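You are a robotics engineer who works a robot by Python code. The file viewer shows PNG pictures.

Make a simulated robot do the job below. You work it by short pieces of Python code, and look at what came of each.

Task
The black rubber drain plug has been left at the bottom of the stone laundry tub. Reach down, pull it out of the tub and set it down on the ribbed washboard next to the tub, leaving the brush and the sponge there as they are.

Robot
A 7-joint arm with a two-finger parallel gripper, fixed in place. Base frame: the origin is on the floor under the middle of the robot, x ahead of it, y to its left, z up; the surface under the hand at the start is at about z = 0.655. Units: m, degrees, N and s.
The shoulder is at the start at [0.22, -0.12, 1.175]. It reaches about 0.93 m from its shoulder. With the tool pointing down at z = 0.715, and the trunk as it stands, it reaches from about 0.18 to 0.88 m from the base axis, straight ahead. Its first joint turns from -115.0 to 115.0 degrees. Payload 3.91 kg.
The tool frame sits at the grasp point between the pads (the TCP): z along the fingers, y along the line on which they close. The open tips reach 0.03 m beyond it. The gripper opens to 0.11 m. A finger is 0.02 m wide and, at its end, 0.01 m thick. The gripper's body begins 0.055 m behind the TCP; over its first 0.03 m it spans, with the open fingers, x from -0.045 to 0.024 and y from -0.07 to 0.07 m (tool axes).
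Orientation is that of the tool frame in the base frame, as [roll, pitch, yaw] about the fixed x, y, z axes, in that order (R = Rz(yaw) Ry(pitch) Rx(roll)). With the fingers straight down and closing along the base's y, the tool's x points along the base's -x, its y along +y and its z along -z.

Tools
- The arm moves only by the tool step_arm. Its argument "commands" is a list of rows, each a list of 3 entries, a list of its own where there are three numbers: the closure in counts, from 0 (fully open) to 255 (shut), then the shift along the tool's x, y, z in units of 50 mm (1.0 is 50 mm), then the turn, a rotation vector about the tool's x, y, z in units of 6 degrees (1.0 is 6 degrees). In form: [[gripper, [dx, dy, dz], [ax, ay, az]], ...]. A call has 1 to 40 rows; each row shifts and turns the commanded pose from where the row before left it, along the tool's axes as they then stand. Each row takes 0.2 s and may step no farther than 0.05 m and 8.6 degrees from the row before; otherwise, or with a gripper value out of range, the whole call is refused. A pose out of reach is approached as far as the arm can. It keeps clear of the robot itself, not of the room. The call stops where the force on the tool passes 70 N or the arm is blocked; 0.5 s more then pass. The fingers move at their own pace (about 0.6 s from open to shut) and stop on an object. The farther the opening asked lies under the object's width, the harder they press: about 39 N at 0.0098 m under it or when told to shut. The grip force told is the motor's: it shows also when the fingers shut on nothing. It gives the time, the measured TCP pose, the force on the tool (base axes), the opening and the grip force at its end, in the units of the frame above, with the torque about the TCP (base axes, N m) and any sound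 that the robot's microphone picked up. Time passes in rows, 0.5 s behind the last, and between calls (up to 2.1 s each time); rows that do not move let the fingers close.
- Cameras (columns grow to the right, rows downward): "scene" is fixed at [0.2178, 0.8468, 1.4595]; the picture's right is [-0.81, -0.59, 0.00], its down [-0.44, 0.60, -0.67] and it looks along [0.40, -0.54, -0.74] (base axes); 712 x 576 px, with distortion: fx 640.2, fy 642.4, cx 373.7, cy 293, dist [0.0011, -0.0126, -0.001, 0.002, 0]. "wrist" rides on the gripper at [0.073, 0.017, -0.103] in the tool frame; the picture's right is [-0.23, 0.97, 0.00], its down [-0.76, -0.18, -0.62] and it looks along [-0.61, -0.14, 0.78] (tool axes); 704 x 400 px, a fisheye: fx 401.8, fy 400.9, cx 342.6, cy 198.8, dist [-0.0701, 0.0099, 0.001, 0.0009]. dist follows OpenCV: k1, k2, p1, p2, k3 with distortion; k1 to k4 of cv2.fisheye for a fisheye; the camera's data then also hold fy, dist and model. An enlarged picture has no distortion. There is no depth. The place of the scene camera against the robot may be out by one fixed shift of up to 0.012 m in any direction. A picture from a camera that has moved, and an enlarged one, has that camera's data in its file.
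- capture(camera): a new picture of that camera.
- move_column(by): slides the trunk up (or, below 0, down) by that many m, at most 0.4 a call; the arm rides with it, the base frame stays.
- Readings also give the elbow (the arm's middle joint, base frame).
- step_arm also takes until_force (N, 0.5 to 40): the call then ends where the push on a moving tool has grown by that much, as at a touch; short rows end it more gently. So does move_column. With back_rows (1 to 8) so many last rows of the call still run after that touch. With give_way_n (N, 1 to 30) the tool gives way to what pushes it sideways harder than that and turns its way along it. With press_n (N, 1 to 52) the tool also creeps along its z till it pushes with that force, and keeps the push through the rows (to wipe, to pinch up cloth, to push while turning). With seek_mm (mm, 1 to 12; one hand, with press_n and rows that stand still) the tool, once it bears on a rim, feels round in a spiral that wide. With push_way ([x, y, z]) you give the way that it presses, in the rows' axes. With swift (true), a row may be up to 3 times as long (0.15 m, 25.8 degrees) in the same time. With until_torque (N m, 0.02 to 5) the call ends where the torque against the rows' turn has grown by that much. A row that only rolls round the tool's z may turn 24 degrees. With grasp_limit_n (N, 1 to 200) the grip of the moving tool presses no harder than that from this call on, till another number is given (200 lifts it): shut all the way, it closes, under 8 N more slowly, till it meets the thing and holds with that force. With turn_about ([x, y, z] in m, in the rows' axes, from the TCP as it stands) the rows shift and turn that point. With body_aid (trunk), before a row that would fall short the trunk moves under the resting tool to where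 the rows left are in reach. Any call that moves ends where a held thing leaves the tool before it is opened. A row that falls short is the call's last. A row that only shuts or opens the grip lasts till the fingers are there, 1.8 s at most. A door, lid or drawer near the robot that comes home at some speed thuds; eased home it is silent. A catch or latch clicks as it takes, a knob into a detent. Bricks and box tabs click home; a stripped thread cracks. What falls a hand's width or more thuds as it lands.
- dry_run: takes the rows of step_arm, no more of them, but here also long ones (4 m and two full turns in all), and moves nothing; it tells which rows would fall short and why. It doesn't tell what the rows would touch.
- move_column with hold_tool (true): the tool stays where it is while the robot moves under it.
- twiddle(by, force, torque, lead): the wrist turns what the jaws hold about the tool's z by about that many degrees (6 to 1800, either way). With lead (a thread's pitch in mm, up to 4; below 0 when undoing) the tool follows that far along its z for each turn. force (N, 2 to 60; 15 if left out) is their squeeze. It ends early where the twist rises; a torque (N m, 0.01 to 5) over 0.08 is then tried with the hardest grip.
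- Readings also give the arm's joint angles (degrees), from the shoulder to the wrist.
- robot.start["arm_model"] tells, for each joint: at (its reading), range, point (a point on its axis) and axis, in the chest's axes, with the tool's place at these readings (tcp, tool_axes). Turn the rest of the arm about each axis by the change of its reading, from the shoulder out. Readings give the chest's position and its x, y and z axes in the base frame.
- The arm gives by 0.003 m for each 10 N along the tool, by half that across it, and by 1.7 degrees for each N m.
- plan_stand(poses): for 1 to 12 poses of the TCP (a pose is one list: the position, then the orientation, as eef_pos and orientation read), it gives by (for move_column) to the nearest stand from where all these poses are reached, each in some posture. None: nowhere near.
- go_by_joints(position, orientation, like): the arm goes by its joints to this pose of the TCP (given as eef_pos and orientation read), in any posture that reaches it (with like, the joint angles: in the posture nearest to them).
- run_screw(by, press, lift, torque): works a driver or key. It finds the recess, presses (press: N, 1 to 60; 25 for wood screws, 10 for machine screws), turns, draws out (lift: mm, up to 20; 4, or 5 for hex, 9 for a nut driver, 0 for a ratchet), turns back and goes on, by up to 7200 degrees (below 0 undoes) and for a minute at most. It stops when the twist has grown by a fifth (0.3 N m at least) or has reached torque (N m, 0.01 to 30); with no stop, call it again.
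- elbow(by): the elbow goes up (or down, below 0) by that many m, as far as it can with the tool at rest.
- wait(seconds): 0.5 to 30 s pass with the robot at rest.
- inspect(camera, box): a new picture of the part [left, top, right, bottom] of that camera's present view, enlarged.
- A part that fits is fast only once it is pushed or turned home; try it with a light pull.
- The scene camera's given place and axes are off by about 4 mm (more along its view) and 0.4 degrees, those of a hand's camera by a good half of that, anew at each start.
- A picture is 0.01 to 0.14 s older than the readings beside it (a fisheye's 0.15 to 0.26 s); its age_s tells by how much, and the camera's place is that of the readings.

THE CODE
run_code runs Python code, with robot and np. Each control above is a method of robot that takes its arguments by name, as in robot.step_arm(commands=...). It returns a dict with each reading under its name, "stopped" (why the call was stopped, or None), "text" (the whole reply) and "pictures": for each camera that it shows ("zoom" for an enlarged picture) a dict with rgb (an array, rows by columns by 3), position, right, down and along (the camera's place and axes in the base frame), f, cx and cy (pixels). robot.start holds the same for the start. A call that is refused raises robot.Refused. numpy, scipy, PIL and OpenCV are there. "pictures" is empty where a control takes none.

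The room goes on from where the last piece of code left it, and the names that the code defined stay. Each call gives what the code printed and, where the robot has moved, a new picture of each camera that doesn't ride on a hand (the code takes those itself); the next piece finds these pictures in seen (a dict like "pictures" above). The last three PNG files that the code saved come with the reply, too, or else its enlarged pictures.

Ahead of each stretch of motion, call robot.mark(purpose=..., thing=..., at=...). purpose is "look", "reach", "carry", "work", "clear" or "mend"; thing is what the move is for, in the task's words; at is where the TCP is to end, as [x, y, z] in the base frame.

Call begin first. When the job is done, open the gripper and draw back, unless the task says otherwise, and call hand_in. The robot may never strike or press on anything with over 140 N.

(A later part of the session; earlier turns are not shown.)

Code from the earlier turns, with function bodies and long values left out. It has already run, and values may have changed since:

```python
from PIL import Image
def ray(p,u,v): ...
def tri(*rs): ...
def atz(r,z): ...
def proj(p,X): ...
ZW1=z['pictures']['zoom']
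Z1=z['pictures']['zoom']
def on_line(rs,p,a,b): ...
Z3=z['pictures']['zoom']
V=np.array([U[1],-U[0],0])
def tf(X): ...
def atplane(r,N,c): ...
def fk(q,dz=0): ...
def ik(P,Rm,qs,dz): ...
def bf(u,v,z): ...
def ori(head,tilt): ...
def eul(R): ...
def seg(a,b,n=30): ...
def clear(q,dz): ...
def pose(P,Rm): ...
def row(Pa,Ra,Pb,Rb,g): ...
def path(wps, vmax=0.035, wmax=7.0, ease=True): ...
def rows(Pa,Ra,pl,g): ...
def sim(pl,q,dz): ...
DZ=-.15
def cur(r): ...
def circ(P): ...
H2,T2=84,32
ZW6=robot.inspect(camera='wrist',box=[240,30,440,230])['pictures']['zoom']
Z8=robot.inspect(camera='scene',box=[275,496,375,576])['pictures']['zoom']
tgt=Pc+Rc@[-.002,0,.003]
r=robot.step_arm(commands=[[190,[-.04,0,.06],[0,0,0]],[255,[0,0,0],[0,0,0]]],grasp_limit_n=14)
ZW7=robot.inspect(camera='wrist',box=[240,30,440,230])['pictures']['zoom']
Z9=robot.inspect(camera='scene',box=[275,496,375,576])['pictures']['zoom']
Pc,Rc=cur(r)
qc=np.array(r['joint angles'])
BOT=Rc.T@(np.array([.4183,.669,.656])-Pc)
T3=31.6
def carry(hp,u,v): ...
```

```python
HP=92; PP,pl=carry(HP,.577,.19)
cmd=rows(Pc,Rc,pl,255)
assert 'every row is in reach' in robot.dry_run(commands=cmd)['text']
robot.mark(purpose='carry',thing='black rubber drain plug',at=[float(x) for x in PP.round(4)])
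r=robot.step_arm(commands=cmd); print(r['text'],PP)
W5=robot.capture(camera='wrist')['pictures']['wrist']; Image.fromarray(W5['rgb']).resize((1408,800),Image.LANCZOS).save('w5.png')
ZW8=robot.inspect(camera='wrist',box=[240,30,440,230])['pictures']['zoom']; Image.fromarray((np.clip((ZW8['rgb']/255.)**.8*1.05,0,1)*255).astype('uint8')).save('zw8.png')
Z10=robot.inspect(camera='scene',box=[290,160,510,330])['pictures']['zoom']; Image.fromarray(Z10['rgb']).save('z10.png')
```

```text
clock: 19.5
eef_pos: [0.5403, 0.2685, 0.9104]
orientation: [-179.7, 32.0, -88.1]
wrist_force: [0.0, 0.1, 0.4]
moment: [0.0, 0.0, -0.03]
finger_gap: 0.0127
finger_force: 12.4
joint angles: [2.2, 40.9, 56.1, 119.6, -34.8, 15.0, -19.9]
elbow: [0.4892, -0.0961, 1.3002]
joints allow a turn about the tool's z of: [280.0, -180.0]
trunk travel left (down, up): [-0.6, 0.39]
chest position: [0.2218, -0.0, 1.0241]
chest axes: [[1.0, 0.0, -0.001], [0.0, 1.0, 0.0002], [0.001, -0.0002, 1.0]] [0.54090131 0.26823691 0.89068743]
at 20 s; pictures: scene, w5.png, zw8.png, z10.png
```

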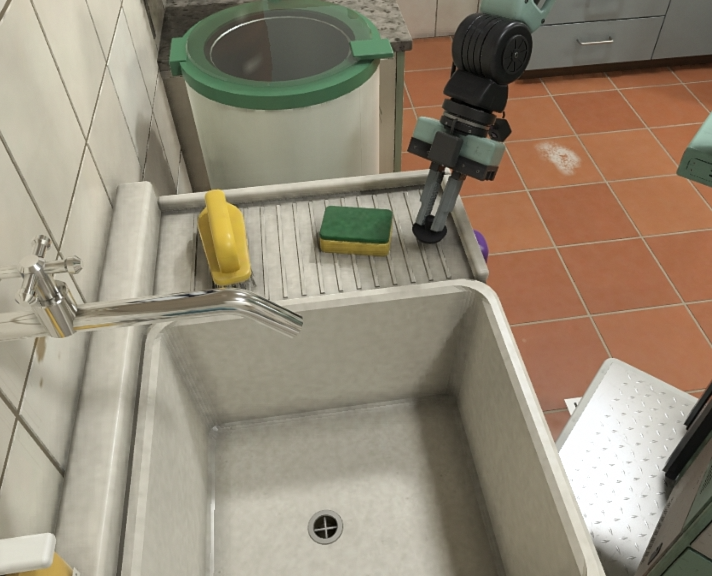

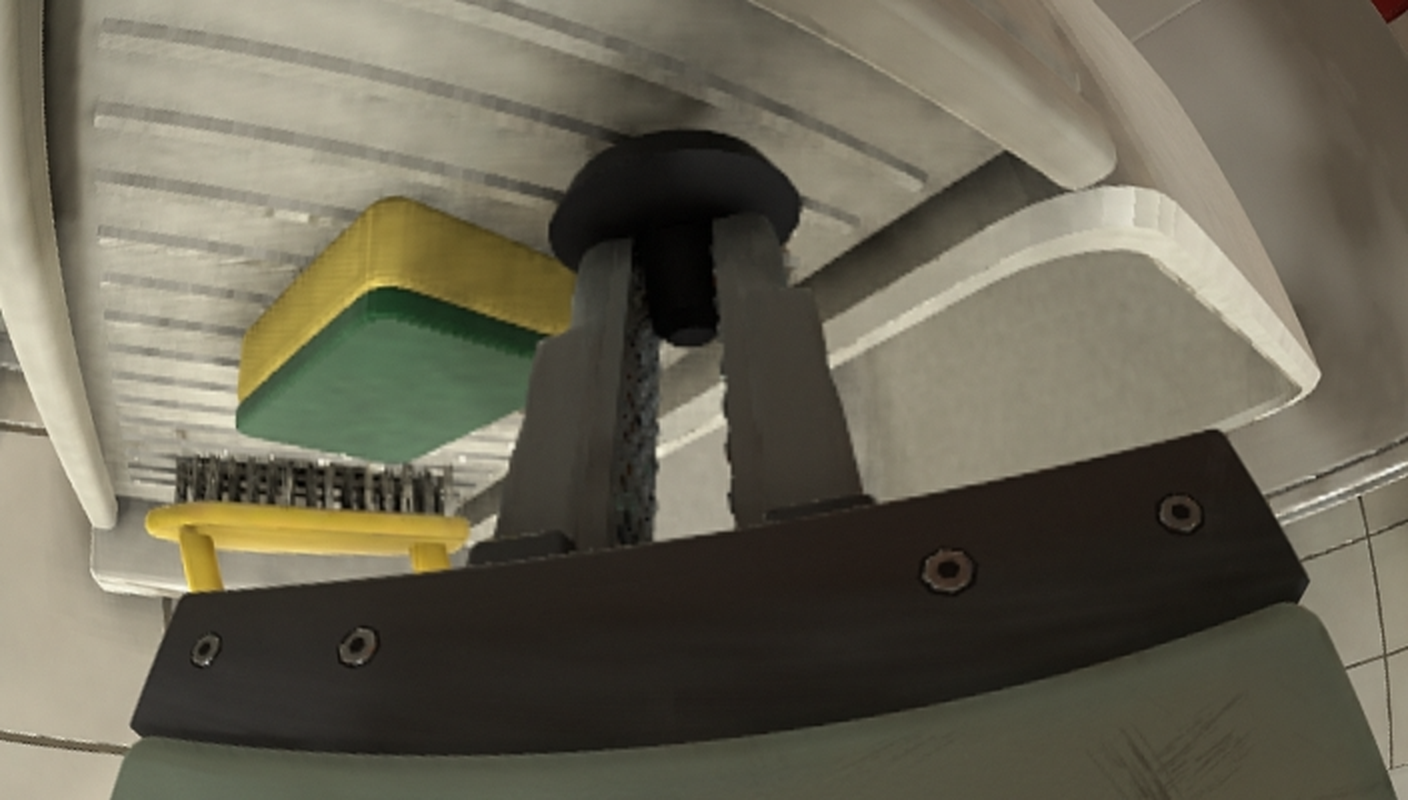

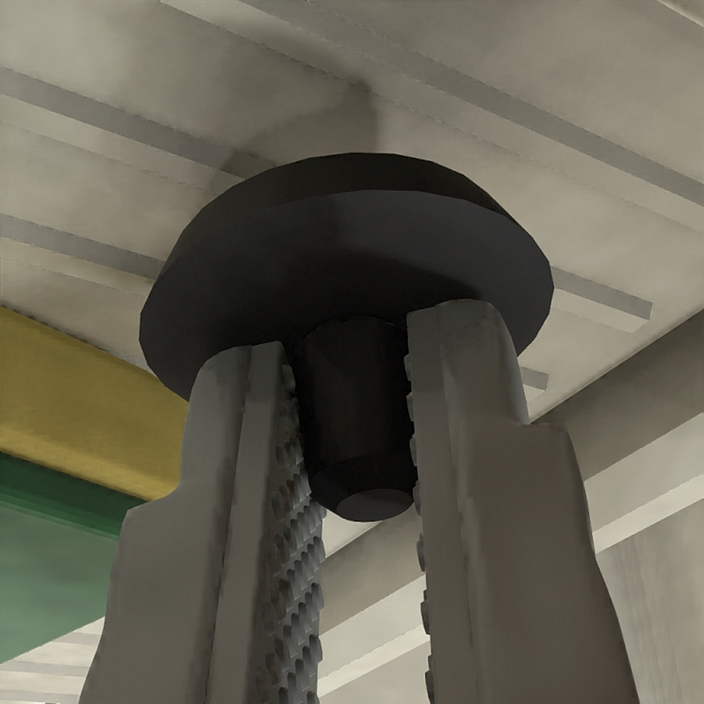

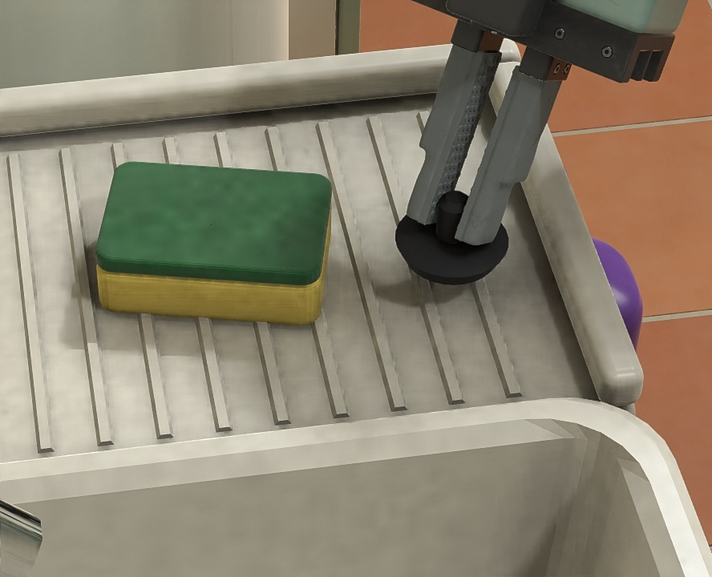

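```python
X,e=tri(ray(ZW8,642,326),ray(Z1,457,401),ray(ZW1,305,338)); print('rib2 end',tf(X),e)
Pc,Rc=cur(r); B=Pc+Rc@BOT; print('plug bottom',tf(B))
assert abs(tf(X)[0]-.589)<.005 and abs(X[2]-.85)<.005
robot.mark(purpose='carry',thing='black rubber drain plug',at=[float(x) for x in PP.round(4)])
dn=Rc.T@np.array([0,0,-1.])
cmd=[[255,list(map(float,dn*s_/.05)),[0,0,0]] for s_ in [.005]*3+[.002]*7]
r=robot.step_arm(commands=cmd,until_force=2.5); print(r['text'])
Pc,Rc=cur(r); print('plug bottom',tf(Pc+Rc@BOT))
ZW9=robot.inspect(camera='wrist',box=[240,30,440,230])['pictures']['zoom']; Image.fromarray((np.clip((ZW9['rgb']/255.)**.8*1.05,0,1)*255).astype('uint8')).save('zw9.png')
Z11=robot.inspect(camera='scene',box=[375,195,485,285])['pictures']['zoom']; Image.fromarray(Z11['rgb']).save('z11.png')
```

```text
rib2 end [0.589 0.12  0.852] [0.001, 0.0017, 0.0017]
plug bottom [0.577 0.189 0.871]
clock: 21.5
eef_pos: [0.5386, 0.2684, 0.891]
orientation: [-179.7, 32.0, -88.0]
wrist_force: [0.0, 0.5, 1.4]
moment: [-0.03, 0.02, -0.01]
finger_gap: 0.0127
finger_force: 11.6
joint angles: [-0.4, 41.9, 52.5, 120.0, -36.0, 12.1, -19.3]
elbow: [0.4912, -0.0896, 1.2924]
joints allow a turn about the tool's z of: [290.0, -180.0]
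trunk travel left (down, up): [-0.601, 0.389]
chest position: [0.2217, -0.0, 1.0241]
chest axes: [[1.0, 0.0, -0.0009], [0.0, 1.0, 0.0002], [0.0009, -0.0002, 1.0]]
stopped in row 7: the force on the tool changed by as much as was asked; the commanded pose now lies on the row's line, as far along as the tool got
plug bottom [0.576 0.188 0.851]
at 21 s; pictures: scene, zw9.png, z11.png
```

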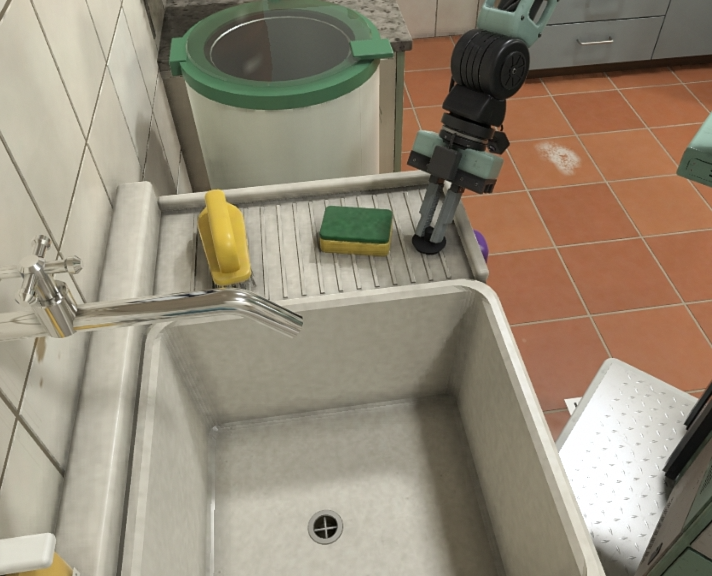

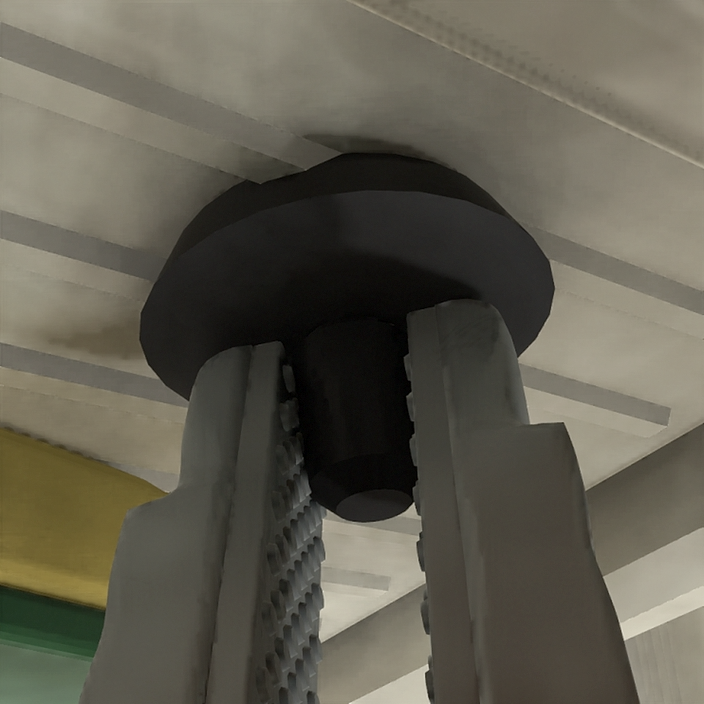

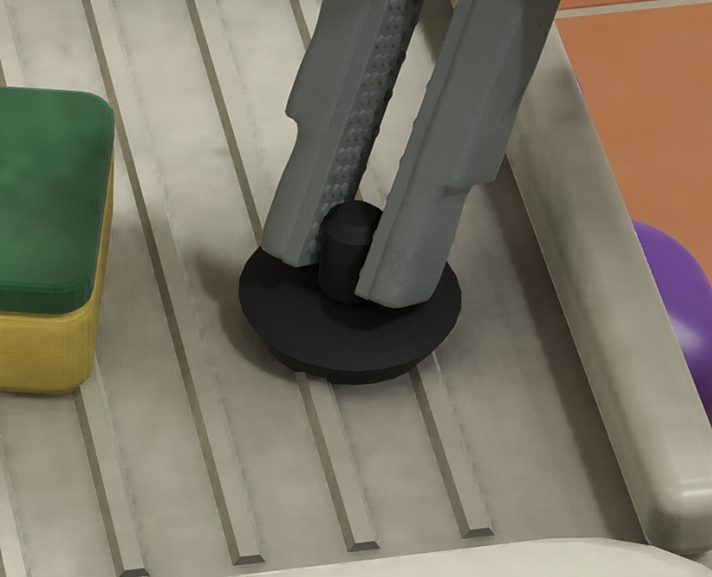

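```python
END=Pc-Rc[:,2]*.05+[0,0,.08]
pl=path([(Pc,HP,32),(Pc-Rc[:,2]*.02+[0,0,.02],HP,32),(END,HP,32)],vmax=.03)
g=[160,160,160]+list(np.linspace(100,0,len(pl)-3))
cmd=[[160,[0,0,0],[0,0,0]]]+rows(Pc,Rc,pl,g)
d=robot.dry_run(commands=cmd); print(d['text']); assert 'every row is in reach' in d['text']
robot.mark(purpose='clear',thing='black rubber drain plug',at=[float(x) for x in END.round(4)])
r=robot.step_arm(commands=cmd); print(r['text'])
Z12=robot.inspect(camera='scene',box=[290,160,510,330])['pictures']['zoom']; Z13=robot.inspect(camera='scene',box=[150,160,370,330])['pictures']['zoom']
Image.fromarray(np.vstack([np.hstack([Z3['rgb'],Z1['rgb']]),np.hstack([Z13['rgb'],Z12['rgb']])])).save('cmp.png')
```

```text
every row is in reach
clock: 23.9
eef_pos: [0.5409, 0.2425, 1.0153]
orientation: [-180.0, 31.7, -88.0]
wrist_force: [0.3, 0.1, -0.1]
moment: [0.0, -0.01, 0.01]
finger_gap: 0.1096
finger_force: 0.1
joint angles: [19.3, 35.7, 76.6, 116.7, -25.2, 31.1, -26.2]
elbow: [0.4513, -0.1594, 1.3326]
joints allow a turn about the tool's z of: [260.0, -180.0]
trunk travel left (down, up): [-0.601, 0.389]
chest position: [0.2217, -0.0001, 1.0241]
chest axes: [[1.0, 0.0, -0.0009], [0.0, 1.0, 0.0003], [0.0009, -0.0003, 1.0]]
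at 24 s; pictures: scene, cmp.png
```

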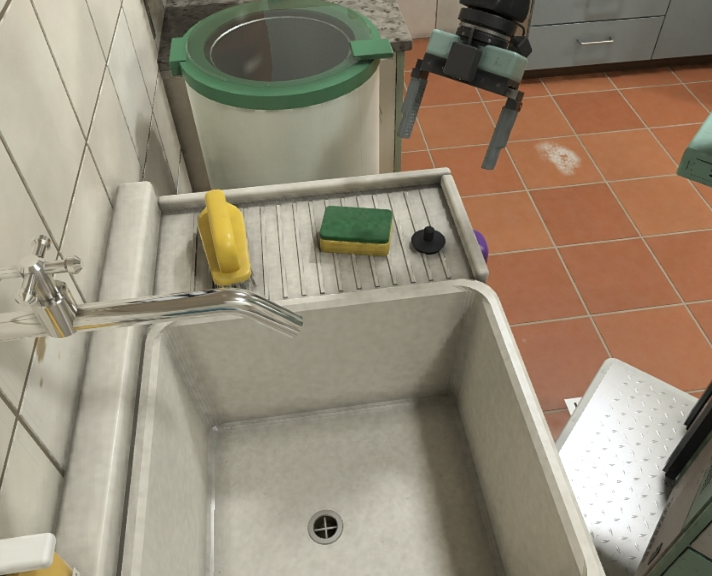

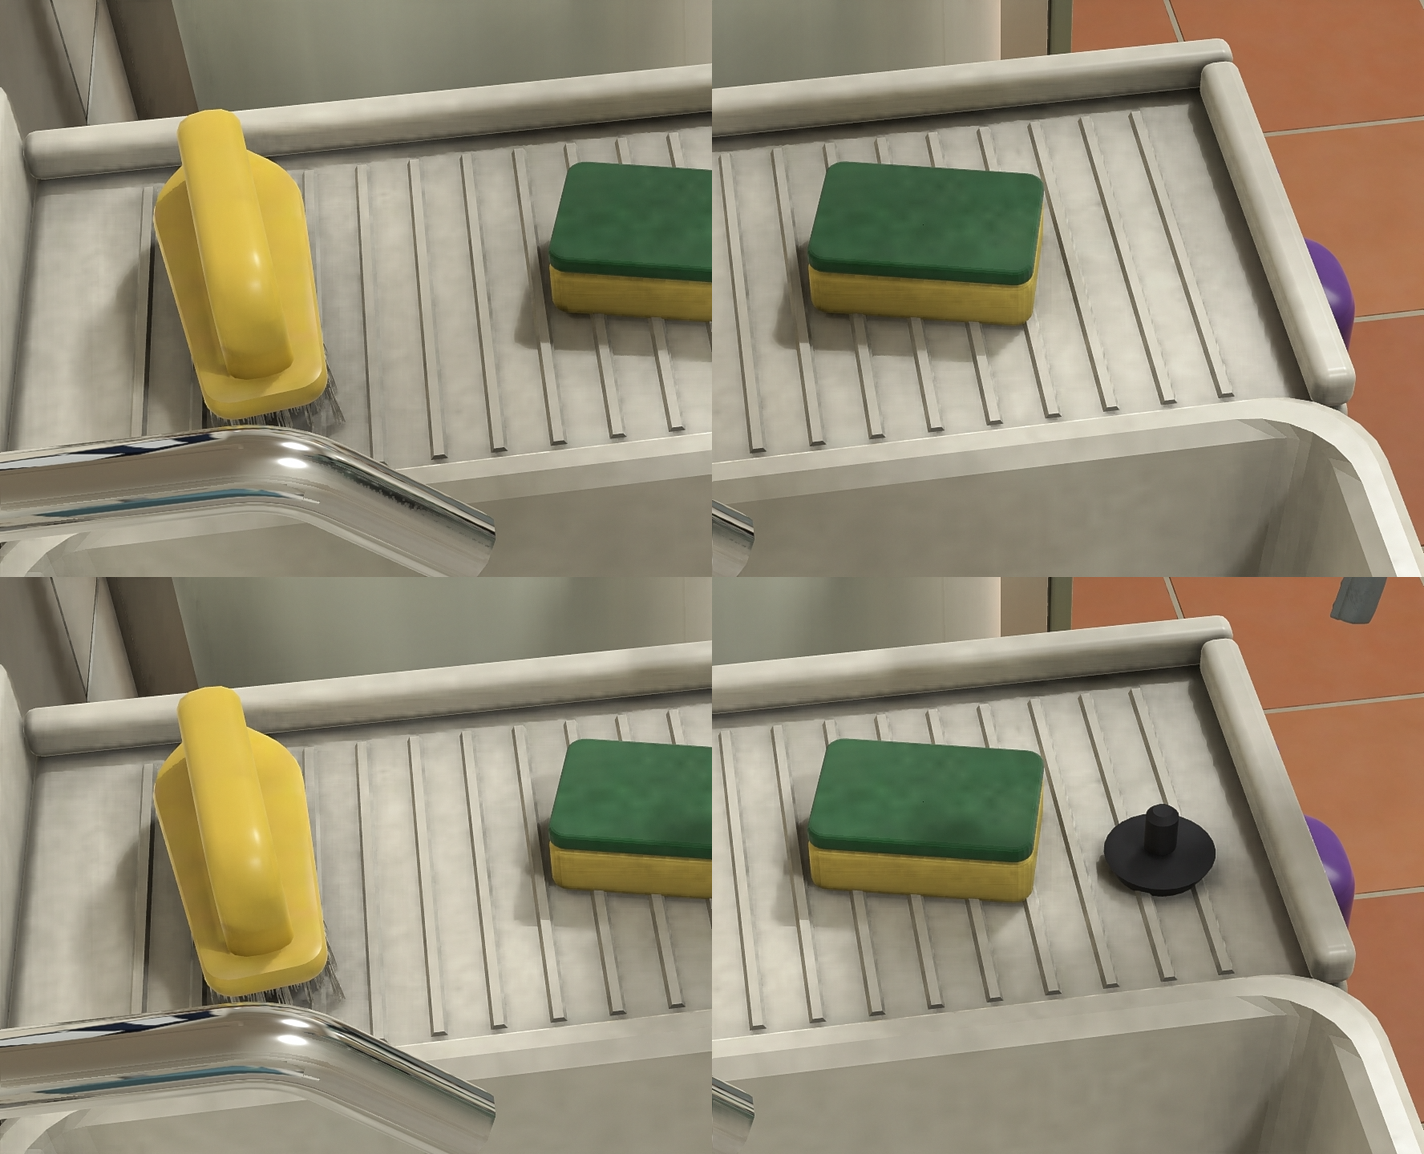

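Request:
hand_in()

```text
Handed in.
```

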